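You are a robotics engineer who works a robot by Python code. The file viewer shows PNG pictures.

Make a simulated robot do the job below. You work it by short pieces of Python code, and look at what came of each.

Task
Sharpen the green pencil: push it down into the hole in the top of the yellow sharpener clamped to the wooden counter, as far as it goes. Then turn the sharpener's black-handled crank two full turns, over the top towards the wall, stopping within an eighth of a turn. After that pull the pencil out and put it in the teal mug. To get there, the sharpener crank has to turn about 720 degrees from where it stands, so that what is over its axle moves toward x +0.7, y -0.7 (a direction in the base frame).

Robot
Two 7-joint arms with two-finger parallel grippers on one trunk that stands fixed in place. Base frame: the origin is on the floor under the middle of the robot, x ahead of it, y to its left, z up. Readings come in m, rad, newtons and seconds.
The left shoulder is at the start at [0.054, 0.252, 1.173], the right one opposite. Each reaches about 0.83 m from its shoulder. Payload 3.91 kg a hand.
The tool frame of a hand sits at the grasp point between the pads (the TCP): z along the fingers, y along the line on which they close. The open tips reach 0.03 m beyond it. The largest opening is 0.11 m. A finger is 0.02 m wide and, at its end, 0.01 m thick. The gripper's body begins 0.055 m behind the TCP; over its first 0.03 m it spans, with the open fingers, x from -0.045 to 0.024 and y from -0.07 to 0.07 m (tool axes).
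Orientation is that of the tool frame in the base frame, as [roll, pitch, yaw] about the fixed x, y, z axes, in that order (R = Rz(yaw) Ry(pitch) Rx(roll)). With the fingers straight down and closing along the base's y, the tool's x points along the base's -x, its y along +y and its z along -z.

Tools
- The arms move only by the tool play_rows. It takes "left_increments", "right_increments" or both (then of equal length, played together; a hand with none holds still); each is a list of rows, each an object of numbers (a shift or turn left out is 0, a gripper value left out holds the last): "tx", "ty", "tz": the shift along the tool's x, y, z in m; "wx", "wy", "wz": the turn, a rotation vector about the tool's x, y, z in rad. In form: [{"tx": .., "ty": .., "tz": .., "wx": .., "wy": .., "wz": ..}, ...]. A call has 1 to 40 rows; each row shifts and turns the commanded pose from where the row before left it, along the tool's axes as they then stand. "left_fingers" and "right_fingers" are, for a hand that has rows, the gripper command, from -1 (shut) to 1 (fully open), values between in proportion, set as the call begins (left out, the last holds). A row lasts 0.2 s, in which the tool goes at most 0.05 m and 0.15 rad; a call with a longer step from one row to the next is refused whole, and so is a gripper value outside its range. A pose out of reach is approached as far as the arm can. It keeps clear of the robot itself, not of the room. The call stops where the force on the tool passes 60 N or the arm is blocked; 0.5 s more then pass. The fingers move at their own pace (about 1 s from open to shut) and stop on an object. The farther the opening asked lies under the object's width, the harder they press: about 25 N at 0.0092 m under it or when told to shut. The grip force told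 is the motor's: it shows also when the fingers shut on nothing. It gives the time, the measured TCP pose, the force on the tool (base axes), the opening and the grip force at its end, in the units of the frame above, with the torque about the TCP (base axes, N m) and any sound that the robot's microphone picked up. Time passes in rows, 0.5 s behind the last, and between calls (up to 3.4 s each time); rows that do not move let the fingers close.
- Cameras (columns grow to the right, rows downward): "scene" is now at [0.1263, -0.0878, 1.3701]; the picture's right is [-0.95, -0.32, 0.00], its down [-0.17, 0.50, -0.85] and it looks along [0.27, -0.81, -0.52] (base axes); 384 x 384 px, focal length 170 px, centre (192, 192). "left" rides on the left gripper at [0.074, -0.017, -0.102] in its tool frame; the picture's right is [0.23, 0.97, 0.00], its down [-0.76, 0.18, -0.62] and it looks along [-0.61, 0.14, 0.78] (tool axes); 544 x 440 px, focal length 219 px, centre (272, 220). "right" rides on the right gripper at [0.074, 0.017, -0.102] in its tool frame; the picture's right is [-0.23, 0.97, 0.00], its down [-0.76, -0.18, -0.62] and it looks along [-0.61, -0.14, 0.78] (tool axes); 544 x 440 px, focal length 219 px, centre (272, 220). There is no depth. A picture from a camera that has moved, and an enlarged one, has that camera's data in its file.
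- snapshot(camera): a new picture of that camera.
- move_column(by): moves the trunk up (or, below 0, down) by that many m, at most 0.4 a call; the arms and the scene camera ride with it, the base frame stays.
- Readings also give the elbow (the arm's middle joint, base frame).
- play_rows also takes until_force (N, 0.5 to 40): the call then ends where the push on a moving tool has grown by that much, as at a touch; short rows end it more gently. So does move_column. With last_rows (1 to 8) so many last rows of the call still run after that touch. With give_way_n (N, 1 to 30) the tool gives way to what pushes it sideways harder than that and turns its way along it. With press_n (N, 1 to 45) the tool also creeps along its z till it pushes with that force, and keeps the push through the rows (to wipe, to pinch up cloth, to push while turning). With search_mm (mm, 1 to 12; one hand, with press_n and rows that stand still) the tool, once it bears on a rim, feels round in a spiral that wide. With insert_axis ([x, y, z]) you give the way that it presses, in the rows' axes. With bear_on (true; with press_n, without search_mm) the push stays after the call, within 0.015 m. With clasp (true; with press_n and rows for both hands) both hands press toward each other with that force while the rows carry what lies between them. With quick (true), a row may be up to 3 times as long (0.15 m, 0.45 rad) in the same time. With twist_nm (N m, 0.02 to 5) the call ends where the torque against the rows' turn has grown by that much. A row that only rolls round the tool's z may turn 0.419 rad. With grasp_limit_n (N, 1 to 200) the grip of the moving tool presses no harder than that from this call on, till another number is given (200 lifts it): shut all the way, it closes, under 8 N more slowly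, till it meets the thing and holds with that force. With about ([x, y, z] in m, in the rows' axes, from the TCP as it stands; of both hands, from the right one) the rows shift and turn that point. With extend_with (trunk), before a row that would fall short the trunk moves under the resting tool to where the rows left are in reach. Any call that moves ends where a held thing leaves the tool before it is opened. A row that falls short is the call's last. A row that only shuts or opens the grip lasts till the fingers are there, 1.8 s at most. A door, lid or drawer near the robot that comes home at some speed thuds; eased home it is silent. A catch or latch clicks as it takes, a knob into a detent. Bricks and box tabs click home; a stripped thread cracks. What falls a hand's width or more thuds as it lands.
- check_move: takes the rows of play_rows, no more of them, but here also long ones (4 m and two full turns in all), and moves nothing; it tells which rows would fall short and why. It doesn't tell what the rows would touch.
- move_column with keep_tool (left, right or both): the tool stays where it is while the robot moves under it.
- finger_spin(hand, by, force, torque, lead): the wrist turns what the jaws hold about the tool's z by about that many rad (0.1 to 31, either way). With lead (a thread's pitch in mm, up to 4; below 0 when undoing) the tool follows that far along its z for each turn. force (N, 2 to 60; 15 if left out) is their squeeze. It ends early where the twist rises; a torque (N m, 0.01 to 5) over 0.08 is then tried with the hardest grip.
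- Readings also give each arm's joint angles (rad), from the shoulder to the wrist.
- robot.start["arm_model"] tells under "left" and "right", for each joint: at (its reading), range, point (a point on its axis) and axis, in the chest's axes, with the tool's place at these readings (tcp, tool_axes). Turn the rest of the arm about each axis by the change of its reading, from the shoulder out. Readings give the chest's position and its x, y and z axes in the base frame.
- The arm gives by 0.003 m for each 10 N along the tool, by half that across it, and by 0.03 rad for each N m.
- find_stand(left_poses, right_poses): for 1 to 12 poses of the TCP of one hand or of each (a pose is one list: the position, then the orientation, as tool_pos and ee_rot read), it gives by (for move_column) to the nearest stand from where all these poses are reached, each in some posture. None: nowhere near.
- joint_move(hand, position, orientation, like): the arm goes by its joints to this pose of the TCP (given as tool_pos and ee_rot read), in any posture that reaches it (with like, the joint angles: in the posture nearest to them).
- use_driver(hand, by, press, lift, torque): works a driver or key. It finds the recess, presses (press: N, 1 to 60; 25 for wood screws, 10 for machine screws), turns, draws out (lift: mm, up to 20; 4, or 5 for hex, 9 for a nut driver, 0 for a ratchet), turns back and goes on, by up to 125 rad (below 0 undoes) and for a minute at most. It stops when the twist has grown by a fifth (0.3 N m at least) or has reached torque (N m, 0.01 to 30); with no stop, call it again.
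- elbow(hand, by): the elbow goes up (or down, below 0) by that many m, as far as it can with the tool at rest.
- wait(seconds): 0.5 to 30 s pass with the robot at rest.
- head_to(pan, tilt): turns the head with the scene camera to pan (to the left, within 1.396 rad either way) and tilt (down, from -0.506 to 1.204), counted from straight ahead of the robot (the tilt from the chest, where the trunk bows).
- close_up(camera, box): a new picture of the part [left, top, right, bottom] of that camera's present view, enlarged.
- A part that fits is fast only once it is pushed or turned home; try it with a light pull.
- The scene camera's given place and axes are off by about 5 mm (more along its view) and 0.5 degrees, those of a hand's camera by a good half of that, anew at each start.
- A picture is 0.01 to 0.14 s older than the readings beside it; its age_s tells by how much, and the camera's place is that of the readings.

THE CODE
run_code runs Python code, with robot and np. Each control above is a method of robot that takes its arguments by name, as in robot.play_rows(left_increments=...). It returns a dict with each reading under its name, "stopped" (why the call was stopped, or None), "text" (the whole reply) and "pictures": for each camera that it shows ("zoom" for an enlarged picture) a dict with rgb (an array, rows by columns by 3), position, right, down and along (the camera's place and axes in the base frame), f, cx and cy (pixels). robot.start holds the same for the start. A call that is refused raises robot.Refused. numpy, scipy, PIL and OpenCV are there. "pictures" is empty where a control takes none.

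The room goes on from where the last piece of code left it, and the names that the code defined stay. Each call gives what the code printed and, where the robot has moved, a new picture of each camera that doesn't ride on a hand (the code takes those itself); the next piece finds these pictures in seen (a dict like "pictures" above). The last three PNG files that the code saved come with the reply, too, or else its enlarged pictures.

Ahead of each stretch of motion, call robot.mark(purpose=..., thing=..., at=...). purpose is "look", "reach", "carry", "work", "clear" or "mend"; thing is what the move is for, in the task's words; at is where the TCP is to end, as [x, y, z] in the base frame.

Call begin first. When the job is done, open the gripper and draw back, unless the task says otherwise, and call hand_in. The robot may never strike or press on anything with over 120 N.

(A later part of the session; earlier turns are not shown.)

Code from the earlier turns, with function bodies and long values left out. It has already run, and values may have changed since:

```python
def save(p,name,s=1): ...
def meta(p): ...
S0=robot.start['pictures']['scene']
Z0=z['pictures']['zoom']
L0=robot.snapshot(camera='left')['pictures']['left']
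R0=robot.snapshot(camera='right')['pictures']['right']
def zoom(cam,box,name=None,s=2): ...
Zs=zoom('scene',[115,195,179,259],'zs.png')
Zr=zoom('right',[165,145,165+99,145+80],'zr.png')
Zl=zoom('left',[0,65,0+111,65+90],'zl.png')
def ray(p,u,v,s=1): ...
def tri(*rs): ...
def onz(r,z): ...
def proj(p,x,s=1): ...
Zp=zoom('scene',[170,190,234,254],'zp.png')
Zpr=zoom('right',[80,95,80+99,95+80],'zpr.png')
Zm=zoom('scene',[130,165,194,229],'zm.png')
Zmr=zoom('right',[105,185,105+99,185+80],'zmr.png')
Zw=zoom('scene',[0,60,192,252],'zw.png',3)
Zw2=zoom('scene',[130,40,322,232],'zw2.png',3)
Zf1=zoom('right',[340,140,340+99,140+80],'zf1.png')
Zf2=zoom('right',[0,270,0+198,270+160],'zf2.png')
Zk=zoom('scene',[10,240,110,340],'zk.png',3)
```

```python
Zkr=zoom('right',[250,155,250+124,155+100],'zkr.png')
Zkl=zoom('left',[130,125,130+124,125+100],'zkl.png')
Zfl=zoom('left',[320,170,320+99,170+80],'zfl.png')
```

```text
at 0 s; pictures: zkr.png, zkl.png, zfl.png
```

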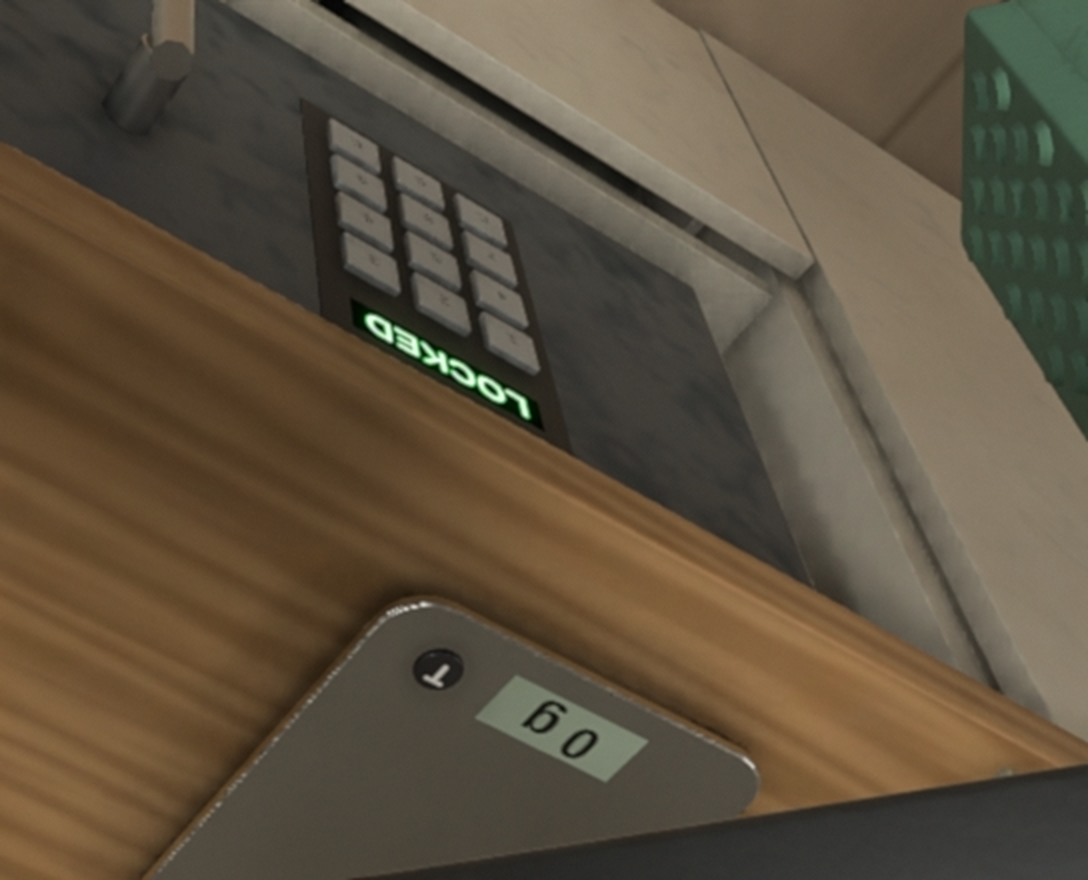

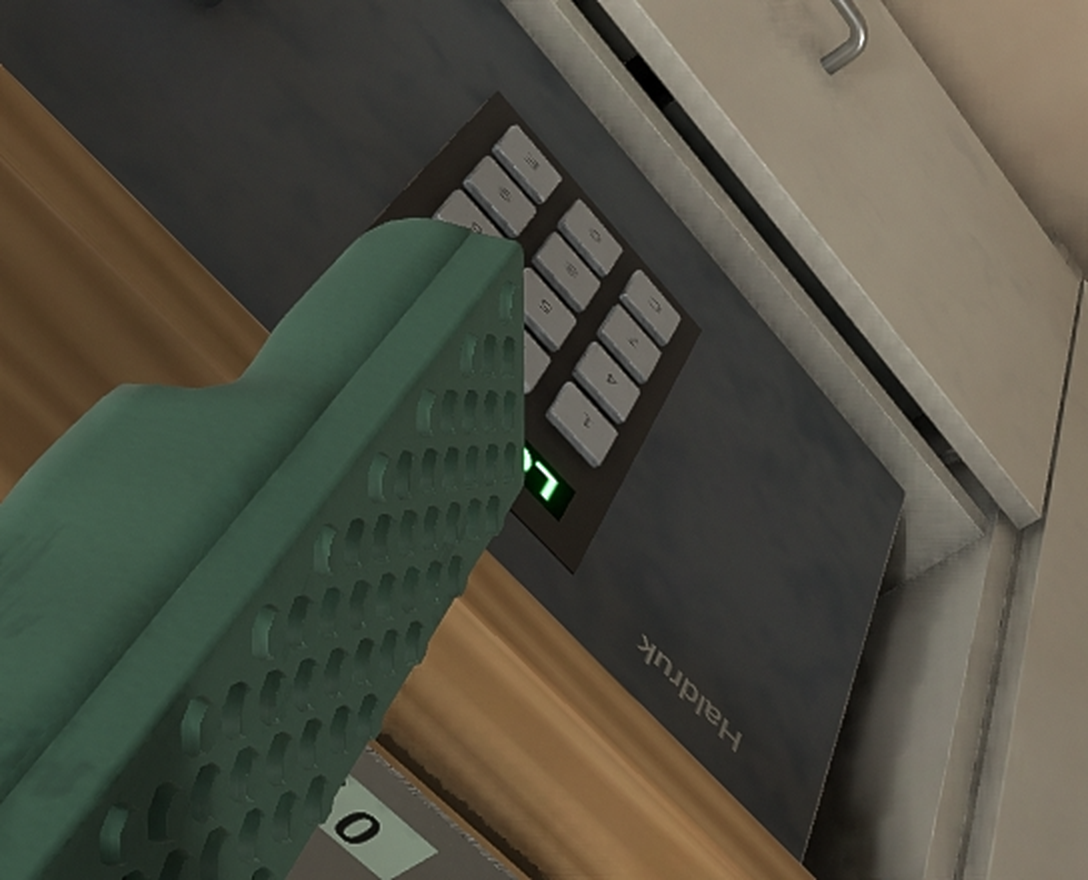

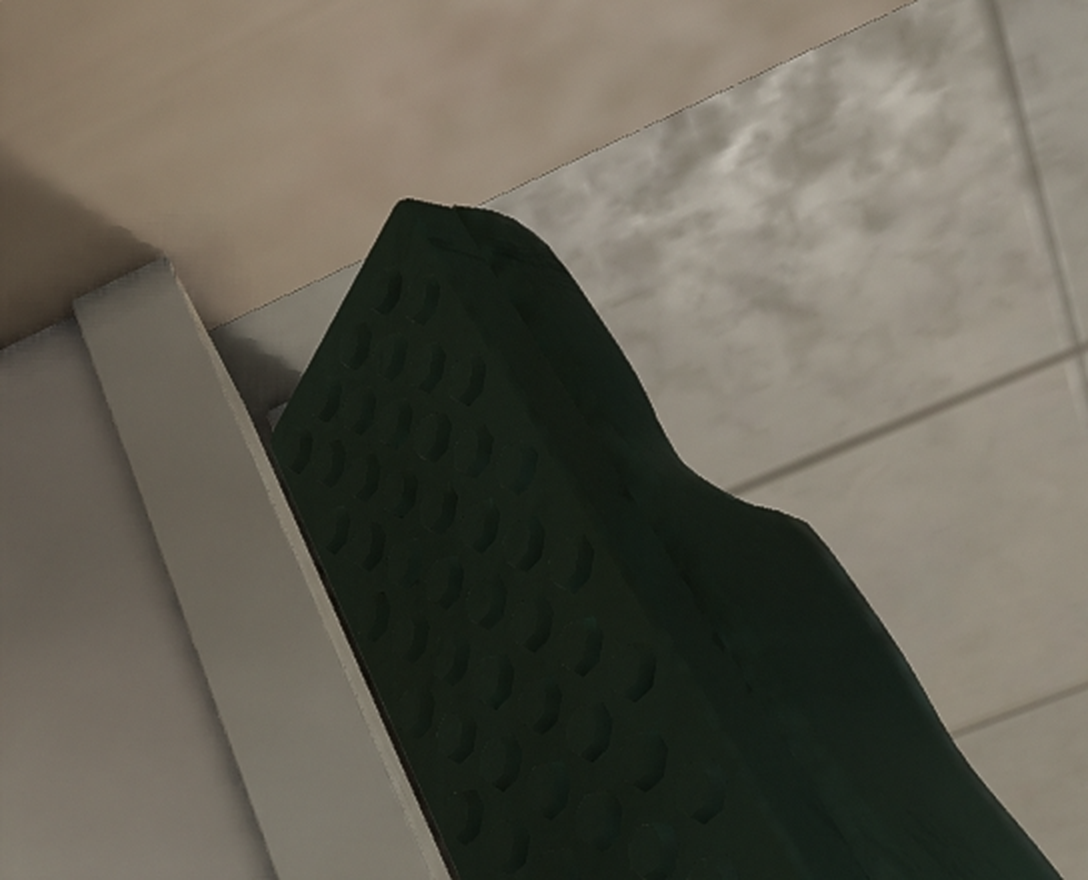

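```python
from scipy.spatial.transform import Rotation as Rot, Slerp
from scipy.optimize import least_squares
def RM(e): return Rot.from_euler('xyz',e).as_matrix()
def EU(R): return Rot.from_matrix(R).as_euler('xyz')
def pose(r,h='right'): return np.array(r[h+'_tool_pos']),RM(r[h+'_ee_rot'])
for p in (S0,Z0,Zs,Zp,Zm,Zw,Zw2,Zk): p['cam']='scene'
for p in (R0,Zr,Zpr,Zmr,Zf1,Zf2,Zkr): p['cam']='right'
for p in (L0,Zl,Zkl,Zfl): p['cam']='left'
OBS={
'hole':[(Zs,253,191.5,2),(Zr,576,751,2)],
'b1':[(Zs,446,536,2),(Zr,613,262,2),(Zl,468,108,2)],
'b2':[(Zs,228,607,2),(Zr,871,394,2),(Zl,824,440,2)],
'tip':[(Zp,235,196,2),(Zpr,416,794,2)],
'butt':[(Zp,406,467,2),(Zpr,630,137,2)],
'c1':[(Zp,497,266,2),(Zpr,87,273,2)],
'c2':[(Zp,376,130,2),(Zpr,31,686,2)],
'label':[(Zp,403,568,2),(Zpr,694,133,2)],
'kE':[(Zk,1033,776,3),(Zkr,357,143,2),(Zkl,532,161,2)],
'kC':[(Zk,808,874,3),(Zkr,482,217,2),(Zkl,655,305,2)],
'k1':[(Zk,697,714,3),(Zkr,513,339,2),(Zkl,588,420,2)],
'kp':[(Zk,1129,768,3),(Zkr,301,98,2),(Zkl,498,91,2)],
'd1':[(Zk,260,294,3),(Zkr,649,742,2),(Zkl,438,852,2)],
'd2':[(Zk,535,152,3),(Zkr,475,718,2)],
'd0':[(Zk,362,227,3),(Zkr,580,744,2),(Zkl,358,828,2)],
'punch':[(Zm,517,320,2),(Zmr,138,337,2)],
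'mugmark':[(Zm,380,279,2),(Zmr,368,480,2)],
'floor':[(Zf1,934,189,2),(Zfl,166,256,2)],
'floor2':[(Zf1,838,279,2),(Zfl,73,302,2)],
}
CAMS=['scene','right','left']
CAL={c:np.zeros(6) for c in CAMS}
def corr(p,cal=None):
    c=(cal or CAL)[p['cam']]
    A=np.column_stack([p['right'],p['down'],p['along']])
    q=dict(p);q['position']=p['position']+A@c[:3]
    B=A@Rot.from_rotvec(c[3:]).as_matrix()
    q['right'],q['down'],q['along']=B.T
    return q
PR0=pose(robot.start);PL0=pose(robot.start,'left')
# finger pad corners: (pic,u,v,s,pose,sx,y)
FO=[(Zf1,220,179,2,PR0,1,.055),(Zf1,216,470,2,PR0,-1,.055),(Zr,343,505,2,PR0,1,-.055),(Zr,465,742,2,PR0,-1,-.055),
    (Zkl,522,241,2,PL0,1,-.055),(Zkl,525,488,2,PL0,-1,-.055),(Zfl,400,197,2,PL0,1,.055),(Zfl,272,432,2,PL0,-1,.055)]
for f in FO:
    print(f[1:3],proj(f[0],f[4][0]+f[4][1]@np.array([f[5]*.01,f[6],.03]),2))
SAMEZ=[('b1','c1',0),('b2','c1',0),('c2','c1',0),('punch','c1',0),('tip','c1',.0037),('butt','c1',.0037)]
FIXZ=[('floor',0,.01)]
def BA(usef=True,verbose=True):
    names=list(OBS)
    X0=[tri(*[ray(corr(o[0]),*o[1:4]) for o in OBS[n]])[0] for n in names]
    x0=np.concatenate([np.concatenate([CAL[c] for c in CAMS]),[.01,0,.03],np.ravel(X0)])
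    def unpack(x):
        return {c:x[6*i:6*i+6] for i,c in enumerate(CAMS)},x[18:21],dict(zip(names,x[21:].reshape(-1,3)))
    def res(x):
        cal,fg,P=unpack(x);r=[]
        r+=list(cal['scene']/np.array([.003,.003,.005,.006,.006,.006]))
        for c in('right','left'): r+=list(cal[c]/np.array([.002,.002,.003,.004,.004,.004]))
        r+=list((fg-[.01,0,.03])/np.array([.001,.0007,.003]))
        cc={}
        def C(p):
            if id(p) not in cc: cc[id(p)]=corr(p,cal)
            return cc[id(p)]
        for n in names:
            for o in OBS[n]:
                r+=list((proj(C(o[0]),P[n],o[3])-o[1:3])/(o[0]['f']*o[3])/.001)
        if usef:
            for f in FO:
                r+=list((proj(C(f[0]),f[4][0]+f[4][1]@np.array([f[5]*fg[0],f[6]+np.sign(f[6])*fg[1],fg[2]]),f[3])-f[1:3])/(f[0]['f']*f[3])/.002)
        for a,b,d in SAMEZ: r.append((P[a][2]-P[b][2]-d)/.001)
        for a,z,s in FIXZ: r.append((P[a][2]-z)/s)
        return np.array(r)
    s=least_squares(res,x0,loss='soft_l1',f_scale=2,x_scale=.001)
    cal,fg,P=unpack(s.x);cov=np.linalg.inv(s.jac.T@s.jac);sd=unpack(np.sqrt(np.diag(cov)))
    if verbose:
        print('cost',s.cost,len(s.fun)-len(x0),'fg',fg)
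        for c in CAMS: print(c,cal[c],sd[0][c])
        for n in names: print(n,P[n],sd[2][n],tri(*[ray(corr(o[0],cal),*o[1:4]) for o in OBS[n]])[1])
    return cal,fg,P
cal,fg,P=BA(False);cal,fg,P=BA(True)
```

```text
(220, 179) [140.9677 159.6684]
(216, 470) [142.2099 465.0685]
(343, 505) [281.2949 486.3349]
(465, 742) [413.9153 734.1689]
(522, 241) [570.137 271.175]
(525, 488) [566.9927 511.5013]
(400, 197) [390.7642 221.1457]
(272, 432) [257.4689 466.2827]
cost 8.143171159334193 42 fg [0.01 0.   0.03]
scene [-0.0019  0.0002  0.0084  0.0068  0.0006 -0.0068] [0.002  0.002  0.0025 0.0029 0.0031 0.0028]
right [-0.0005 -0.0003 -0.0029  0.0015 -0.0004 -0.0002] [0.0019 0.0016 0.0023 0.0029 0.0026 0.0029]
left [ 0.0008  0.0001  0.0004 -0.0032  0.0016  0.0021] [0.0018 0.0016 0.0022 0.003  0.0028 0.0028]
hole [ 0.474  -0.4861  0.9924] [0.0035 0.0037 0.0047] [0.1, 0.1]
b1 [ 0.4243 -0.4836  0.8683] [0.0031 0.0036 0.0056] [0.5, 0.5, 0.1]
b2 [ 0.472  -0.4357  0.8678] [0.0034 0.0032 0.0056] [0.5, 0.7, 0.3]
tip [ 0.3605 -0.733   0.8714] [0.0029 0.0062 0.0057] [0.4, 0.4]
butt [ 0.2509 -0.6033  0.8715] [0.0024 0.0048 0.0057] [0.0, 0.0]
c1 [ 0.2483 -0.7272  0.8679] [0.0026 0.0061 0.0056] [0.1, 0.1]
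c2 [ 0.3196 -0.8033  0.8679] [0.0028 0.007  0.0057] [0.2, 0.2]
label [ 0.2592 -0.6417  0.782 ] [0.0026 0.0056 0.0072] [0.2, 0.2]
kE [ 0.6328 -0.3184  0.5403] [0.0052 0.0031 0.0089] [0.3, 0.1, 0.1]
kC [ 0.6867 -0.2656  0.5386] [0.0057 0.0029 0.009 ] [0.4, 0.4, 0.1]
k1 [ 0.6848 -0.2652  0.6544] [0.0055 0.0027 0.0076] [0.1, 0.2, 0.3]
kp [ 0.6187 -0.3418  0.5083] [0.0052 0.0032 0.0093] [0.1, 0.1, 0.0]
d1 [ 0.7138 -0.2503  0.8862] [0.0055 0.0024 0.0053] [0.2, 0.3, 0.1]
d2 [ 0.6888 -0.309   0.8859] [0.0055 0.0025 0.0055] [0.1, 0.1]
d0 [ 0.7095 -0.2742  0.8862] [0.0054 0.0024 0.0054] [0.0, 0.1, 0.1]
punch [ 0.4966 -0.8381  0.8679] [0.0041 0.0074 0.0057] [0.2, 0.2]
mugmark [ 0.5032 -0.7285  0.9486] [0.0045 0.007  0.0059] [0.3, 0.3]
floor [ 1.      0.5464 -0.0003] [0.0079 0.0075 0.0098] [0.0, 0.0]
floor2 [ 1.0482  0.5007 -0.001 ] [0.015  0.0131 0.0237] [0.3, 0.3]
cost 13.321942553647528 58 fg [0.0096 0.0006 0.0289]
scene [-0.0013  0.0013  0.0088  0.0065  0.0009 -0.0058] [0.0016 0.0018 0.0015 0.0025 0.0025 0.0023]
right [-0.0042  0.0002 -0.0014  0.0012  0.0003  0.0009] [0.0004 0.001  0.0016 0.0026 0.0023 0.0018]
left [ 0.0011  0.0016  0.0029 -0.0029  0.0004  0.0037] [0.0005 0.001  0.0015 0.0028 0.0025 0.0016]
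hole [ 0.479  -0.4927  0.9849] [0.0022 0.0016 0.0031] [0.1, 0.1]
b1 [ 0.4283 -0.4899  0.8589] [0.0019 0.0014 0.0031] [0.4, 0.5, 0.1]
b2 [ 0.477  -0.4413  0.8583] [0.002  0.0013 0.003 ] [0.6, 0.8, 0.4]
tip [ 0.3633 -0.7432  0.862 ] [0.0019 0.0026 0.0032] [0.4, 0.4]
butt [ 0.252  -0.6114  0.8621] [0.0015 0.0018 0.0032] [0.0, 0.0]
c1 [ 0.2493 -0.7372  0.8585] [0.0016 0.0024 0.0031] [0.2, 0.2]
c2 [ 0.3217 -0.8145  0.8585] [0.0018 0.0029 0.0032] [0.2, 0.2]
label [ 0.2605 -0.6503  0.7711] [0.0018 0.0029 0.0046] [0.3, 0.3]
kE [ 0.6398 -0.3217  0.527 ] [0.0037 0.002  0.0058] [0.3, 0.1, 0.2]
kC [ 0.6946 -0.2681  0.5254] [0.0041 0.002  0.006 ] [0.4, 0.4, 0.2]
k1 [ 0.6929 -0.2678  0.6425] [0.0036 0.0018 0.0048] [0.1, 0.2, 0.3]
kp [ 0.6255 -0.3454  0.4946] [0.0037 0.0021 0.0062] [0.1, 0.2, 0.1]
d1 [ 0.7228 -0.2529  0.8774] [0.0031 0.0014 0.0032] [0.2, 0.3, 0.1]
d2 [ 0.6973 -0.3126  0.8772] [0.0034 0.0014 0.0035] [0.1, 0.1]
d0 [ 0.7185 -0.2773  0.8774] [0.0031 0.0014 0.0032] [0.0, 0.1, 0.1]
punch [ 0.5015 -0.85    0.8585] [0.0025 0.0033 0.0032] [0.1, 0.1]
mugmark [ 0.5081 -0.7386  0.9407] [0.0033 0.0044 0.0045] [0.3, 0.3]
floor [ 1.0032  0.5457 -0.0021] [0.0073 0.0068 0.0099] [0.2, 0.2]
floor2 [ 1.054   0.5021 -0.0071] [0.0145 0.0125 0.0232] [0.1, 0.1]
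at 0 s; pictures: none, as the robot has not moved
```

```python
CAL.update(cal)
def cr(p,u,v,s=2): return ray(corr(p),u,v,s)
W=np.array([1,-1,0])/2**.5; A_=np.array([-1,-1,0])/2**.5; UP=np.array([0,0,1.])
def waz(x): return np.array([x@W,x@A_,x[2]])
def onplane(r,n,c):
    o,d=r;return o+d*(c-o@n)/(d@n)
zc=P['c1'][2]
for o in [(Zpr,215,0),(Zpr,1088,470),(Zp,0,573),(Zp,700,333),(Zr,297,0),(Zs,768,476),(Zs,0,740),(Zk,0,608,3)]:
    print('edge',waz(onz(cr(*o),zc)))
for n in('butt','tip','hole','b1','b2'): print(n,waz(P[n]))
print('len',np.linalg.norm(P['tip']-P['butt']))
print('wall',waz(onz(cr(Zm,0,238),zc)),waz(onz(cr(Zw2,660,738,3),zc)))
x,e=tri(cr(Zf2,140,415),cr(Zw2,170,513,3));print('blue',waz(x),e)
# shelf front top edge as a line along A_
def line_wz(r1,r2):
    M=[];b=[]
    for o,d in(r1,r2):
        n=np.cross(d,A_);M.append([n@W,n[2]]);b.append(n@o)
    return np.linalg.solve(M,b)
print('shelf top edge',line_wz(cr(Zf2,300,406),cr(Zw,300,452,3)),'bottom',line_wz(cr(Zf2,200,306),cr(Zw,300,484,3)))
for zr in(.95,.955,.96,.965): print('mug',zr,[waz(onz(cr(Zm,*uv),zr)) for uv in[(196,283),(399,265),(297,226),(300,321)]],[waz(onz(cr(Zmr,*uv),zr)) for uv in[(321,520),(450,447)]])
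print('mug base',waz(onz(cr(Zm,320,512),zc)),waz(onz(cr(Zmr,640,229),zc)))
print('hub',waz(tri(cr(Zs,421,256,2),cr(Zr,416,549,2))[0]))
print('knob end',waz(tri(cr(Zs,540,93,2),cr(Zr,127,584,2))[0]))
hw=P['hole']@W
for n,uv in dict(hubin=(390,262),hubout=(453,250),armtop=(418,121),kin=(432,115),kout=(540,93),ktop=(480,77),kbot=(492,131),holel=(232,193),holer=(274,190),cyl=(191,200),cyr=(317,185)).items(): print(n,waz(onplane(cr(Zs,*uv),W,hw)))
AM=robot.start['arm_model']['right']
def FK(q,r):
    cp=np.array(r['chest position']);CA=np.array(r['chest axes']).T
    R=np.eye(3);t=np.zeros(3);pts=[]
    for i in range(7):
        p=np.array(AM['point'][i]);a=np.array(AM['axis'][i]);a=a/np.linalg.norm(a)
        pts.append(cp+CA@(R@p+t))
        Ri=Rot.from_rotvec(a*(q[i]-AM['at'][i])).as_matrix()
        t=R@(p-Ri@p)+t;R=R@Ri
    return cp+CA@(R@np.array(AM['tcp'])+t),CA@R@np.array(AM['tool_axes']).T,np.array(pts)
print(FK(robot.start['right_joint angles'],robot.start))
```

```text
edge [0.6293 0.328  0.8585]
edge [0.6285 0.1587 0.8585]
edge [0.6285 0.1102 0.8585]
edge [0.6282 0.3937 0.8585]
edge [0.629  0.1268 0.8585]
edge [0.6284 0.1488 0.8585]
edge [ 0.6284 -0.0942  0.8585]
edge [ 0.6283 -0.3776  0.8585]
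butt [0.6106 0.2541 0.8621]
tip [0.7825 0.2686 0.862 ]
hole [0.687  0.0097 0.9849]
b1 [0.6493 0.0436 0.8589]
b2 [ 0.6493 -0.0253  0.8583]
len 0.1725064477230005
wall [1.1464 0.0361 0.8585] [1.1429 0.8881 0.8585]
blue [0.949  0.2029 1.2217] [9.1, 9.1]
shelf top edge [0.8673 1.2337] bottom [0.8452 1.2218]
mug 0.95 [array([0.8947, 0.0903, 0.95  ]), array([0.8736, 0.1689, 0.95  ]), array([0.9245, 0.1402, 0.95  ]), array([0.8476, 0.1202, 0.95  ])] [array([0.8899, 0.1679, 0.95  ]), array([0.8496, 0.1466, 0.95  ])]
mug 0.955 [array([0.8858, 0.0889, 0.955 ]), array([0.865 , 0.1665, 0.955 ]), array([0.9152, 0.1382, 0.955 ]), array([0.8392, 0.1184, 0.955 ])] [array([0.8839, 0.1667, 0.955 ]), array([0.8441, 0.1456, 0.955 ])]
mug 0.96 [array([0.8769, 0.0875, 0.96  ]), array([0.8563, 0.1642, 0.96  ]), array([0.906 , 0.1362, 0.96  ]), array([0.8309, 0.1166, 0.96  ])] [array([0.8779, 0.1655, 0.96  ]), array([0.8385, 0.1446, 0.96  ])]
mug 0.965 [array([0.8681, 0.0861, 0.965 ]), array([0.8477, 0.1618, 0.965 ]), array([0.8967, 0.1342, 0.965 ]), array([0.8226, 0.1149, 0.965 ])] [array([0.8719, 0.1642, 0.965 ]), array([0.833 , 0.1436, 0.965 ])]
mug base [0.8465 0.1183 0.8585] [0.846  0.1387 0.8585]
hub [0.6879 0.0554 0.9431]
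knob end [0.689  0.1002 0.9927]
hubin [0.687  0.0458 0.9447]
hubout [0.687  0.0659 0.9424]
armtop [0.687  0.0611 0.9952]
kin [0.687  0.0656 0.9961]
kout [0.687  0.0999 0.994 ]
ktop [0.687  0.0818 1.0055]
kbot [0.687  0.0833 0.9844]
holel [0.687  0.0036 0.9864]
holer [0.687  0.0155 0.9836]
cyl [ 0.687  -0.0081  0.9877]
cyr [0.687  0.0281 0.9813]
(array([ 0.2922, -0.3187,  1.2802]), array([[-1.    ,  0.0009,  0.0007],
       [ 0.001 ,  1.    ,  0.0001],
       [-0.0007,  0.0001, -1.    ]]), array([[ 0.0536, -0.1825,  1.1731],
       [ 0.0536, -0.2525,  1.1731],
       [ 0.0488, -0.3319,  1.2334],
       [ 0.061 , -0.5069,  1.3896],
       [ 0.1413, -0.458 ,  1.4312],
       [ 0.2921, -0.3187,  1.4701],
       [ 0.2921, -0.3187,  1.4152]]))
at 0 s; pictures: none, as the robot has not moved
```

```python
print('shelf back',waz(onplane(cr(Zf2,130,655),W,1.145)),waz(onplane(cr(Zw,100,379,3),W,1.145)))
for zs in (1.2,1.22,1.235): print(zs,waz(onz(cr(Zf2,300,406),zs)),waz(onz(cr(Zw,300,452,3),zs)))
def xyz(w,a,z): return W*w+A_*a+UP*z
def frame(z,x):
    z=np.array(z,float);z/=np.linalg.norm(z);x=np.array(x,float);x=x-z*(x@z);x/=np.linalg.norm(x)
    return np.column_stack([x,np.cross(z,x),z])
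def rows_from(poses,start):
    p,R=start;out=[]
    for p2,R2 in poses:
        t=R.T@(p2-p);w=Rot.from_matrix(R.T@R2).as_rotvec()
        out.append(dict(zip(('tx','ty','tz','wx','wy','wz'),map(float,[*t,*w]))));p,R=p2,R2
    return out
def retime(fn,v=.035,om=.13,ramp=3,N=400):
    # fn(s) -> pose for s in 0..1; trapezoid timing
    ss=np.linspace(0,1,N+1);ps=[fn(s) for s in ss]
    c=[0]
    for a,b in zip(ps[:-1],ps[1:]):
        c.append(c[-1]+max(np.linalg.norm(b[0]-a[0])/v,Rot.from_matrix(a[1].T@b[1]).magnitude()/om,1e-9))
    n=int(np.ceil(c[-1]))
    while True:
        w=np.array([min(1,(i+1)/(ramp+1),(n-i)/(ramp+1)) for i in range(n)])
        if w.sum()>=c[-1]:break
        n+=1
    u=np.cumsum(w)/w.sum()*c[-1]
    return [fn(float(np.clip(np.interp(x,c,ss),0,1))) for x in u]
def slerp(Ra,Rb,s): return Ra@Rot.from_rotvec(Rot.from_matrix(Ra.T@Rb).as_rotvec()*s).as_matrix()
def bez(pts,s):
    pts=[np.array(p,float) for p in pts]
    while len(pts)>1: pts=[a*(1-s)+b*s for a,b in zip(pts[:-1],pts[1:])]
    return pts[0]
def line(a,b): return lambda s:(a[0]*(1-s)+b[0]*s,slerp(a[1],b[1],s))
RNG=np.array(AM['range'])
def IK(ps,q,r):
    out=[]
    for p,R in ps:
        q0=np.clip(np.array(q),RNG[:,0]+1e-3,RNG[:,1]-1e-3)
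        def f(x):
            a,B,_=FK(x,r);return np.concatenate([(a-p)*100,Rot.from_matrix(R.T@B).as_rotvec()*30,(x-q0)*.3])
        s=least_squares(f,q0,bounds=(RNG[:,0],RNG[:,1]));q=s.x;out.append((q,np.linalg.norm(s.fun[:6]),FK(q,r)[2]))
    return out
def fing(wd): return -1+2*wd/.11
dp=P['tip']-P['butt'];dp[2]=0;dp/=np.linalg.norm(dp)
Rg=frame(dp,UP);ppre=P['butt']-dp*(.03+.03)+UP*.004
f1=lambda s:(bez([PR0[0],xyz(.50,.17,1.15),ppre-dp*.045+UP*.05,ppre],s),slerp(PR0[1],Rg,s))
ps1=retime(f1);print(len(ps1))
for (q,e,pts),(p,R) in list(zip(IK(ps1,robot.start['right_joint angles'],robot.start),ps1))[::2]: print(q.round(2),round(e,2),'elb',waz(pts[3]).round(2),'wr',waz(pts[5]).round(2),'tcp',waz(p).round(2),'z',waz(R[:,2]).round(2))
print(robot.check_move(right_increments=rows_from(ps1,PR0))['text'])
def PL(p,R): return [*map(float,p),*map(float,EU(R))]
Rc=frame(-UP*.77-A_*.64,A_)
Rm=frame(-UP*.82+W*.57,W)
print(robot.find_stand(right_poses=[PL(ppre,Rg),PL(P['hole']+UP*.21,frame(-UP,A_)),PL(P['hole']+UP*.21,frame(-UP,W)),PL(xyz(.74,.1,.955),Rc),PL(xyz(.687,.1,.905),Rc),PL(xyz(.77,.13,1.13),Rm)])['text'])
```

```text
shelf back [1.145  0.2108 1.2413] [ 1.145  -0.3472  1.2401]
1.2 [0.9793 0.1816 1.2   ] [ 1.05   -0.2323  1.2   ]
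1.22 [0.9128 0.1684 1.22  ] [ 0.9415 -0.2072  1.22  ]
1.235 [0.8629 0.1585 1.235 ] [ 0.8601 -0.1883  1.235 ]
23
[ 0.48  2.21  0.6   2.05 -0.69  1.77 -2.42] 0.0 elb [0.4  0.32 1.39] wr [0.43 0.02 1.47] tcp [0.43 0.02 1.28] z [ 0.01  0.02 -1.  ]
[ 0.5   2.15  0.56  2.14 -0.79  1.85 -2.51] 0.0 elb [0.41 0.33 1.37] wr [0.44 0.03 1.44] tcp [0.45 0.05 1.25] z [ 0.06  0.13 -0.99]
[ 0.52  2.03  0.48  2.29 -0.98  1.96 -2.64] 0.0 elb [0.43 0.34 1.33] wr [0.43 0.04 1.38] tcp [0.46 0.09 1.2 ] z [ 0.15  0.28 -0.95]
[ 0.62  1.95  0.25  2.46 -1.22  2.01 -2.78] 0.0 elb [0.43 0.36 1.31] wr [0.42 0.05 1.32] tcp [0.48 0.13 1.16] z [ 0.27  0.41 -0.87]
[ 0.63  1.94 -0.    2.51 -1.52  1.99 -2.98] 2.73 elb [0.44 0.36 1.3 ] wr [0.44 0.05 1.26] tcp [0.49 0.16 1.11] z [ 0.4   0.49 -0.77]
[ 0.31  2.34 -0.23  2.51 -1.76  1.5  -2.98] 5.72 elb [0.42 0.28 1.4 ] wr [0.46 0.06 1.18] tcp [0.5  0.18 1.06] z [ 0.54  0.54 -0.65]
[-0.1   2.26 -0.23  2.51 -2.18  1.62 -2.8 ] 6.69 elb [0.49 0.24 1.34] wr [0.45 0.07 1.08] tcp [0.51 0.21 1.01] z [ 0.67  0.54 -0.51]
[-0.56  2.22 -0.22  2.51 -2.58  1.85 -2.62] 4.74 elb [0.53 0.2  1.26] wr [0.4  0.12 1.  ] tcp [0.52 0.22 0.96] z [ 0.79  0.49 -0.37]
[-0.89  2.36 -0.26  2.51 -2.73  2.01 -2.45] 0.75 elb [0.55 0.15 1.21] wr [0.36 0.16 0.96] tcp [0.53 0.24 0.92] z [ 0.88  0.41 -0.24]
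[-1.15  2.57 -0.31  2.38 -2.66  2.01 -2.32] 1.21 elb [0.54 0.08 1.15] wr [0.36 0.19 0.92] tcp [0.54 0.24 0.89] z [ 0.95  0.28 -0.12]
[-1.15  2.52 -0.35  2.28 -2.82  2.01 -2.55] 4.32 elb [0.55 0.1  1.15] wr [0.39 0.21 0.91] tcp [0.55 0.25 0.87] z [ 0.99  0.15 -0.03]
[-1.15  2.52 -0.36  2.25 -2.86  2.01 -2.63] 5.45 elb [0.55 0.1  1.15] wr [0.4  0.21 0.9 ] tcp [0.55 0.25 0.87] z [1.   0.08 0.  ]
right hand would fall short: row 8, 9, 10, 11, 12, 13, 14, 15, 16, 17, 18, 19, 20, 21, 22 (row 8: joint 4 at its end (1 is at the shoulder); short by 0.011 m and 0.052 rad; another posture of the arm reaches the last pose; with extend_with the robot looks for a place from which the rows are in reach)
code9:52: UserWarning: Gimbal lock detected. Setting third angle to zero since it is not possible to uniquely determine all angles.
  print(robot.find_stand(right_poses=[PL(ppre,Rg),PL(P['hole']+UP*.21,frame(-UP,A_)),PL(P['hole']+UP*.21,frame(-UP,W)),PL(xyz(.74,.1,.955),Rc),PL(xyz(.687,.1,.905),Rc),PL(xyz(.77,.13,1.13),Rm)])['text'])
by: 0.0
at 0 s; pictures: scene
```

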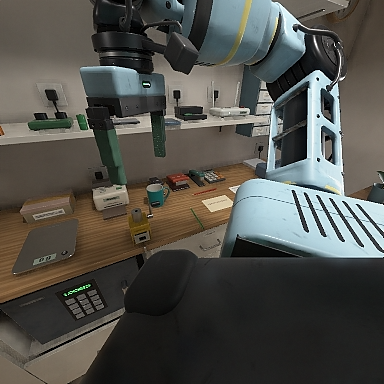

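```python
import warnings;warnings.filterwarnings('ignore')
AXS=np.array(AM['axis']);AXS/=np.linalg.norm(AXS,axis=1)[:,None];PTS=np.array(AM['point']);AT=np.array(AM['at'])
KS=[np.array([[0,-a[2],a[1]],[a[2],0,-a[0]],[-a[1],a[0],0]]) for a in AXS];K2=[k@k for k in KS]
TA=Rot.from_matrix(np.array(AM['tool_axes']).T).as_matrix()
def FKJ(q,r):
    cp=np.array(r['chest position']);R=np.array(r['chest axes']).T;t=cp.copy();pts=[];ax=[]
    for i in range(7):
        pts.append(R@PTS[i]+t);ax.append(R@AXS[i]);d=q[i]-AT[i]
        Ri=np.eye(3)+np.sin(d)*KS[i]+(1-np.cos(d))*K2[i]
        t=R@(PTS[i]-Ri@PTS[i])+t;R=R@Ri
    p=R@np.array(AM['tcp'])+t;pts=np.array(pts);ax=np.array(ax)
    return p,R@TA,pts,np.vstack([np.cross(ax,p-pts).T,ax.T])
def ik1(p,R,q,r,n=80):
    q=np.array(q,float)
    for _ in range(n):
        a,B,pts,J=FKJ(q,r);e=np.concatenate([p-a,.3*Rot.from_matrix(R@B.T).as_rotvec()])
        if np.linalg.norm(e)<2e-4:break
        J=J.copy();J[3:]*=.3
        dq=J.T@np.linalg.solve(J@J.T+1e-4*np.eye(6),e);dq*=min(1,.4/np.abs(dq).max())
        q=np.clip(q+dq,RNG[:,0],RNG[:,1])
    return q,np.linalg.norm(e),pts
rng=np.random.default_rng(0)
def postures(p,R,r,n=60,show=10):
    out=[]
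    for _ in range(n):
        q,e,pts=ik1(p,R,rng.uniform(RNG[:,0],RNG[:,1]),r)
        if e<1e-3: out.append((q,pts))
    out.sort(key=lambda x:(x[0][5]>0,x[1][3][2]))
    for q,pts in out[::max(1,len(out)//show)]: print(q.round(2),'elb',waz(pts[3]).round(2),'marg',np.minimum(q-RNG[:,0],RNG[:,1]-q).min().round(2))
print('cam up');postures(ppre,Rg,robot.start,100,14)
print('cam down');postures(ppre,frame(dp,-UP),robot.start,100,14)
print('hole x=W');postures(P['hole']+UP*.2,frame(-UP,W),robot.start)
print('crank');postures(xyz(.687,.1,.96),Rc,robot.start)
```

```text
cam up
[ 0.02 -0.4   1.05  2.17  1.4  -0.22  1.9 ] elb [0.07 0.14 0.87] marg 0.0
[-0.16 -0.28  0.86  2.17 -0.16 -0.03 -2.72] elb [0.05 0.2  0.89] marg 0.12
[ 1.03 -0.4   2.09  2.17  1.23 -1.2   1.52] elb [ 0.26 -0.06  0.91] marg 0.0
[ 1.48  0.03  2.57  2.17  0.95 -1.78  1.22] elb [ 0.43 -0.04  0.99] marg 0.0
[-0.67  0.54  0.29  2.17 -1.28 -1.02 -1.08] elb [0.18 0.43 1.01] marg 0.34
[ 2.71  1.66  2.57  2.17 -0.83 -1.93 -0.59] elb [0.44 0.39 1.12] marg 0.0
[ 0.26  1.52 -1.3   2.17 -0.79 -1.97 -0.54] elb [0.45 0.37 1.13] marg 0.03
[-0.05 -0.36  0.98  2.17 -1.8   0.14 -1.15] elb [0.06 0.16 0.88] marg 0.04
[-0.15 -0.29  0.87  2.17 -2.86  0.03 -0.03] elb [0.06 0.2  0.89] marg 0.0
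[-0.17 -0.28  0.86  2.17  2.86  0.03  0.54] elb [0.05 0.2  0.89] marg 0.0
[-0.17 -0.28  0.86  2.17  2.85  0.03  0.55] elb [0.05 0.2  0.89] marg 0.01
[ 1.03 -0.4   2.09  2.17 -1.91  1.2  -1.62] elb [ 0.26 -0.06  0.91] marg 0.0
[ 1.47  0.03  2.57  2.17 -2.19  1.78 -1.92] elb [ 0.43 -0.04  0.99] marg 0.0
[2.71 1.66 2.57 2.17 2.31 1.93 2.55] elb [0.44 0.39 1.12] marg 0.0
cam down
[-0.11 -0.32  0.92  2.17  1.17 -0.07 -0.95] elb [0.06 0.18 0.88] marg 0.08
[-0.15 -0.29  0.87  2.17  0.42 -0.03 -0.17] elb [0.06 0.2  0.89] marg 0.11
[-0.16 -0.28  0.86  2.17 -0.14 -0.03  0.4 ] elb [0.05 0.2  0.89] marg 0.12
[-0.19 -0.25  0.83  2.17 -1.02 -0.05  1.3 ] elb [0.05 0.22 0.89] marg 0.15
[ 1.03 -0.4   2.1   2.17  1.23 -1.2  -1.62] elb [ 0.27 -0.06  0.91] marg 0.0
[-0.47  0.09  0.53  2.17 -1.4  -0.52  1.9 ] elb [0.08 0.34 0.94] marg 0.34
[-0.66  0.51  0.3   2.17 -1.29 -1.    2.06] elb [0.17 0.43 1.01] marg 0.34
[ 2.71  1.66  2.57  2.17 -0.83 -1.93  2.55] elb [0.44 0.39 1.12] marg 0.0
[ 2.71  1.66  2.57  2.17 -0.83 -1.93  2.55] elb [0.44 0.39 1.12] marg 0.0
[-0.13 -0.31  0.9   2.17 -2.18  0.05  2.41] elb [0.06 0.19 0.88] marg 0.09
[-0.27 -0.18  0.75  2.17  1.79  0.15 -1.46] elb [0.05 0.24 0.9 ] marg 0.22
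[ 1.41 -0.06  2.5   2.17 -2.13  1.68  1.29] elb [ 0.4  -0.05  0.98] marg 0.07
[ 2.82  1.65  2.44  2.17  2.32  1.94 -0.58] elb [0.44 0.38 1.12] marg 0.07
[ 2.97  1.64  2.29  2.17  2.33  1.95 -0.57] elb [0.44 0.38 1.12] marg 0.0
[ 0.09  1.51 -1.12  2.17  2.35  1.97 -0.55] elb [0.45 0.38 1.13] marg 0.04
hole x=W
[ 2.39  1.14 -1.53  1.4   1.68 -2.01 -2.07] elb [0.53 0.24 1.24] marg 0.0
[ 2.15 -0.14  1.18  1.4  -1.68 -2.01  2.61] elb [ 0.43 -0.1   1.24] marg 0.0
[-0.54  2.01  1.3   1.4   1.78 -1.91 -2.09] elb [0.52 0.25 1.27] marg 0.09
[ 0.01  2.32  0.28  1.4   2.28 -1.5  -2.29] elb [0.47 0.23 1.38] marg 0.24
[ 2.39  1.14 -1.53  1.4  -1.46  2.01  1.07] elb [0.53 0.24 1.24] marg 0.0
[-0.45  2.03  1.17  1.4  -1.32  1.87  1.05] elb [0.52 0.25 1.28] marg 0.13
[ 2.97  1.02 -2.42  1.4  -1.13  1.7   0.98] elb [0.5  0.25 1.32] marg 0.0
[-0.04  2.25  0.42  1.4  -0.96  1.57  0.9 ] elb [0.48 0.24 1.36] marg 0.32
[ 0.01  2.33  0.27  1.4  -0.84  1.49  0.84] elb [0.47 0.22 1.38] marg 0.23
[ 2.85 -0.05  2.22  1.4   0.58  1.35 -0.13] elb [ 0.38 -0.01  1.42] marg 0.12
[ 0.04  2.57 -0.05  1.4  -0.53  1.33  0.64] elb [0.43 0.18 1.42] marg 0.0
[ 2.9  -0.01  2.3   1.4   0.48  1.31 -0.07] elb [0.38 0.   1.43] marg 0.07
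crank
[ 0.64  0.67  0.73  1.63  1.15 -2.01 -1.03] elb [0.43 0.24 0.94] marg 0.0
[ 0.36  0.92  0.6   1.63  1.48 -1.67 -0.94] elb [0.42 0.32 0.98] marg 0.34
[ 2.35  1.75 -2.08  1.63  2.1  -1.04 -1.08] elb [0.43 0.39 1.15] marg 0.49
[ 1.93  0.18  1.74  1.63 -1.15 -2.01 -2.55] elb [ 0.51 -0.02  1.16] marg 0.0
[ 1.66  1.72 -1.51  1.63  2.25 -0.94 -1.16] elb [0.44 0.39 1.18] marg 0.61
[ 0.81  1.79 -0.84  1.63  2.51 -0.82 -1.33] elb [0.45 0.38 1.23] marg 0.35
[ 0.06  2.15 -0.59  1.63 -2.86 -0.73 -2.  ] elb [0.48 0.29 1.32] marg 0.0
[ 0.06  2.15 -0.59  1.63 -2.86 -0.73 -2.  ] elb [0.48 0.29 1.32] marg 0.0
[-0.08  2.26 -0.62  1.63 -2.59 -0.8  -2.2 ] elb [0.49 0.25 1.34] marg 0.28
[ 0.56  0.74  0.69  1.63 -1.89  1.91  2.15] elb [0.43 0.27 0.95] marg 0.09
[ 1.92  1.72 -1.72  1.63 -0.94  0.98  2.01] elb [0.44 0.39 1.17] marg 0.84
[ 0.26  2.   -0.58  1.63 -0.1   0.72  1.42] elb [0.47 0.33 1.29] marg 0.57
[-0.42  2.57 -0.8   1.63  1.13  1.12  0.6 ] elb [0.51 0.13 1.34] marg 0.0
at 0 s; pictures: none, as the robot has not moved
```

```python
q0=np.array(robot.start['right_joint angles'])
for like in ([-0.67,0.54,0.29,2.17,-1.28,-1.02,-1.08],[-0.7,.9,0.05,2.17,-1.15,-1.35,-.95]):
    qg,e,pts=ik1(ppre,Rg,like,robot.start);print(qg,e)
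    fj=lambda s:FKJ(q0*(1-s)+qg*s,robot.start)
    for s in np.linspace(0,1,11):
        p,R,pts,_=fj(s);print(round(s,1),'tip',waz(p+.03*R[:,2]).round(3),'z',waz(R[:,2]).round(2),'x',waz(R[:,0]).round(2),'elb',waz(pts[3]).round(2),'dev',np.linalg.norm(np.cross(p-PR0[0],(ppre-PR0[0])/np.linalg.norm(ppre-PR0[0]))).round(3))
    ps=retime(lambda s:fj(s)[:2]);print(len(ps),robot.check_move(right_increments=rows_from(ps,PR0))['text'])
```

```text
[-0.6715  0.5374  0.291   2.1727 -1.2841 -1.0224 -1.0768] 3.400890078739283e-06
0.0 tip [0.432 0.019 1.25 ] z [ 0. -0. -1.] x [-0.71  0.71 -0.  ] elb [0.4  0.32 1.39] dev 0.001
0.1 tip [ 0.46  -0.036  1.207] z [-0.14 -0.28 -0.95] x [-0.82  0.57 -0.05] elb [0.44 0.32 1.34] dev 0.067
0.2 tip [ 0.488 -0.082  1.171] z [-0.22 -0.54 -0.81] x [-0.93  0.38  0.  ] elb [0.47 0.33 1.29] dev 0.126
0.3 tip [ 0.519 -0.115  1.14 ] z [-0.22 -0.75 -0.62] x [-0.98  0.16  0.15] elb [0.48 0.34 1.23] dev 0.174
0.4 tip [ 0.557 -0.128  1.109] z [-0.11 -0.9  -0.41] x [-0.93 -0.04  0.35] elb [0.47 0.36 1.17] dev 0.21
0.5 tip [ 0.597 -0.12   1.072] z [ 0.08 -0.97 -0.22] x [-0.8  -0.2   0.57] elb [0.45 0.37 1.12] dev 0.231
0.6 tip [ 0.633 -0.086  1.03 ] z [ 0.33 -0.94 -0.09] x [-0.58 -0.28  0.76] elb [0.41 0.39 1.07] dev 0.234
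0.7 tip [ 0.657 -0.026  0.982] z [ 0.6  -0.8  -0.02] x [-0.35 -0.28  0.89] elb [0.36 0.41 1.04] dev 0.215
0.8 tip [0.661 0.055 0.933] z [ 0.82 -0.57  0.  ] x [-0.15 -0.21  0.97] elb [0.31 0.42 1.02] dev 0.17
0.9 tip [0.636 0.151 0.892] z [ 0.97 -0.26 -0.  ] x [-0.02 -0.1   0.99] elb [0.24 0.43 1.01] dev 0.097
1.0 tip [0.581 0.252 0.866] z [1.   0.08 0.  ] x [ 0. -0.  1.] elb [0.18 0.43 1.01] dev 0.0
34 every row is in reach
[-0.7728  0.8953  0.132   2.1728 -1.1584 -1.3912 -0.9341] 3.273822558848283e-06
0.0 tip [0.432 0.019 1.25 ] z [ 0. -0. -1.] x [-0.71  0.71 -0.  ] elb [0.4  0.32 1.39] dev 0.001
0.1 tip [ 0.459 -0.043  1.204] z [-0.13 -0.28 -0.95] x [-0.83  0.55 -0.04] elb [0.44 0.32 1.35] dev 0.075
0.2 tip [ 0.487 -0.096  1.165] z [-0.21 -0.53 -0.82] x [-0.94  0.34  0.02] elb [0.47 0.32 1.31] dev 0.139
0.3 tip [ 0.519 -0.133  1.13 ] z [-0.2  -0.74 -0.64] x [-0.98  0.1   0.18] elb [0.48 0.33 1.26] dev 0.192
0.4 tip [ 0.558 -0.149  1.095] z [-0.09 -0.89 -0.44] x [-0.91 -0.11  0.4 ] elb [0.48 0.34 1.21] dev 0.231
0.5 tip [ 0.599 -0.14   1.055] z [ 0.11 -0.95 -0.28] x [-0.74 -0.27  0.61] elb [0.47 0.36 1.16] dev 0.254
0.6 tip [ 0.636 -0.104  1.009] z [ 0.36 -0.92 -0.16] x [-0.51 -0.34  0.79] elb [0.45 0.38 1.13] dev 0.255
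0.7 tip [ 0.659 -0.041  0.961] z [ 0.62 -0.78 -0.09] x [-0.27 -0.32  0.91] elb [0.42 0.4  1.09] dev 0.232
0.8 tip [0.662 0.045 0.916] z [ 0.83 -0.55 -0.06] x [-0.08 -0.22  0.97] elb [0.38 0.42 1.07] dev 0.181
0.9 tip [0.636 0.146 0.881] z [ 0.97 -0.25 -0.04] x [ 0.02 -0.1   0.99] elb [0.33 0.44 1.06] dev 0.103
1.0 tip [0.581 0.252 0.866] z [1.   0.08 0.  ] x [0. 0. 1.] elb [0.28 0.45 1.07] dev 0.0
34 every row is in reach
at 0 s; pictures: scene
```

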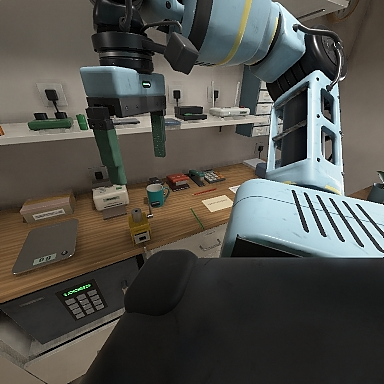

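```python
from scipy.interpolate import CubicSpline
def optpath(qa,qb,r,extra=None,K=3,M=16,wj=.6,wp=8,wr=1.2,marg=.2):
    ss=np.linspace(0,1,M+1)
    def Q(x,s): return bez([qa,*x.reshape(K,7),qb],s)
    def res(x):
        qs=np.array([Q(x,s) for s in ss]);F=[FKJ(q,r) for q in qs]
        out=[wj*np.diff(qs,axis=0).ravel(),wp*np.diff([f[0] for f in F],axis=0).ravel(),wr*np.diff([f[1] for f in F],axis=0).ravel()]
        out.append(10*np.maximum(0,marg-np.minimum(qs-RNG[:,0],RNG[:,1]-qs)).ravel())
        if extra: out.append(np.ravel([extra(f,s) for f,s in zip(F,ss)]))
        return np.concatenate(out)
    x0=np.ravel([qa+(qb-qa)*(i+1)/(K+1) for i in range(K)])
    s=least_squares(res,x0,max_nfev=30)
    return lambda t:Q(s.x,t)
def show(Qf,r,L=.03):
    for s in np.linspace(0,1,11):
        p,R,pts,_=FKJ(Qf(s),r);print(round(s,1),Qf(s).round(2),'tcp',waz(p).round(2),'tip',waz(p+L*R[:,2]).round(3),'z',waz(R[:,2]).round(2),'x',waz(R[:,0]).round(2),'elb',waz(pts[3]).round(2))
qg,e,pts=ik1(ppre,Rg,[-0.67,0.54,0.29,2.17,-1.28,-1.02,-1.08],robot.start)
Q1=optpath(q0,qg,robot.start,extra=lambda f,s:[50*max(0,(f[0]+.03*f[1][:,2])@W-.582)])
show(Q1,robot.start)
ps1=retime(lambda s:FKJ(Q1(s),robot.start)[:2]);print(len(ps1),robot.check_move(right_increments=rows_from(ps1,PR0)))
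```

```text
0.0 [ 0.48  2.22  0.6   2.04 -0.67  1.76 -2.4 ] tcp [0.43 0.02 1.28] tip [0.432 0.019 1.25 ] z [ 0. -0. -1.] x [-0.71  0.71 -0.  ] elb [0.4  0.32 1.39]
0.1 [ 0.29  1.81  0.84  2.13 -0.84  1.78 -2.07] tcp [0.46 0.03 1.23] tip [0.457 0.024 1.204] z [-0.1  -0.22 -0.97] x [-0.85  0.53 -0.03] elb [0.46 0.34 1.27]
0.2 [ 0.11  1.45  1.03  2.18 -0.97  1.74 -1.9 ] tcp [0.48 0.05 1.19] tip [0.48  0.032 1.163] z [-0.16 -0.48 -0.86] x [-0.95  0.3   0.01] elb [0.46 0.37 1.16]
0.3 [-0.05  1.14  1.15  2.23 -1.07  1.62 -1.82] tcp [0.51 0.07 1.14] tip [0.502 0.044 1.124] z [-0.14 -0.71 -0.69] x [-0.99  0.05  0.14] elb [0.41 0.39 1.07]
0.4 [-0.19  0.87  1.2   2.26 -1.15  1.42 -1.78] tcp [0.53 0.09 1.1 ] tip [0.525 0.06  1.083] z [-0.   -0.85 -0.52] x [-0.94 -0.18  0.3 ] elb [0.34 0.4  1.01]
0.5 [-0.33  0.64  1.17  2.29 -1.23  1.15 -1.76] tcp [0.54 0.11 1.05] tip [0.548 0.081 1.041] z [ 0.21 -0.9  -0.37] x [-0.81 -0.38  0.45] elb [0.26 0.41 0.98]
0.6 [-0.46  0.46  1.07  2.31 -1.3   0.82 -1.71] tcp [0.55 0.13 1.01] tip [0.567 0.107 1.   ] z [ 0.46 -0.85 -0.26] x [-0.61 -0.51  0.6 ] elb [0.19 0.41 0.98]
0.7 [-0.57  0.34  0.92  2.32 -1.36  0.42 -1.62] tcp [0.56 0.16 0.97] tip [0.579 0.138 0.962] z [ 0.7  -0.7  -0.16] x [-0.37 -0.55  0.75] elb [0.14 0.41 0.98]
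0.8 [-0.65  0.29  0.72  2.31 -1.39 -0.02 -1.48] tcp [0.56 0.19 0.93] tip [0.583 0.173 0.929] z [ 0.88 -0.47 -0.08] x [-0.15 -0.44  0.88] elb [0.11 0.41 1.  ]
0.9 [-0.69  0.35  0.5   2.26 -1.37 -0.51 -1.3 ] tcp [0.55 0.22 0.9 ] tip [0.579 0.211 0.895] z [ 0.98 -0.19 -0.04] x [-0.01 -0.22  0.97] elb [0.12 0.42 1.01]
1.0 [-0.67  0.54  0.29  2.17 -1.28 -1.02 -1.08] tcp [0.55 0.25 0.87] tip [0.581 0.252 0.866] z [1.   0.08 0.  ] x [ 0. -0.  1.] elb [0.18 0.43 1.01]
33 {'stopped': None, 'text': "right hand would fall short: row 25 (row 25: the arm would meet the robot's body; short by 0.013 m and 0.122 rad; another posture of the arm reaches the last pose; with extend_with the robot looks for a place from which the rows are in reach)", 'right hand would fall short': "row 25 (row 25: the arm would meet the robot's body; short by 0.013 m and 0.122 rad; another posture of the arm reaches the last pose; with extend_with the robot looks for a place from which the rows are in reach)", 'pictures': {}}
at 0 s; pictures: scene
```

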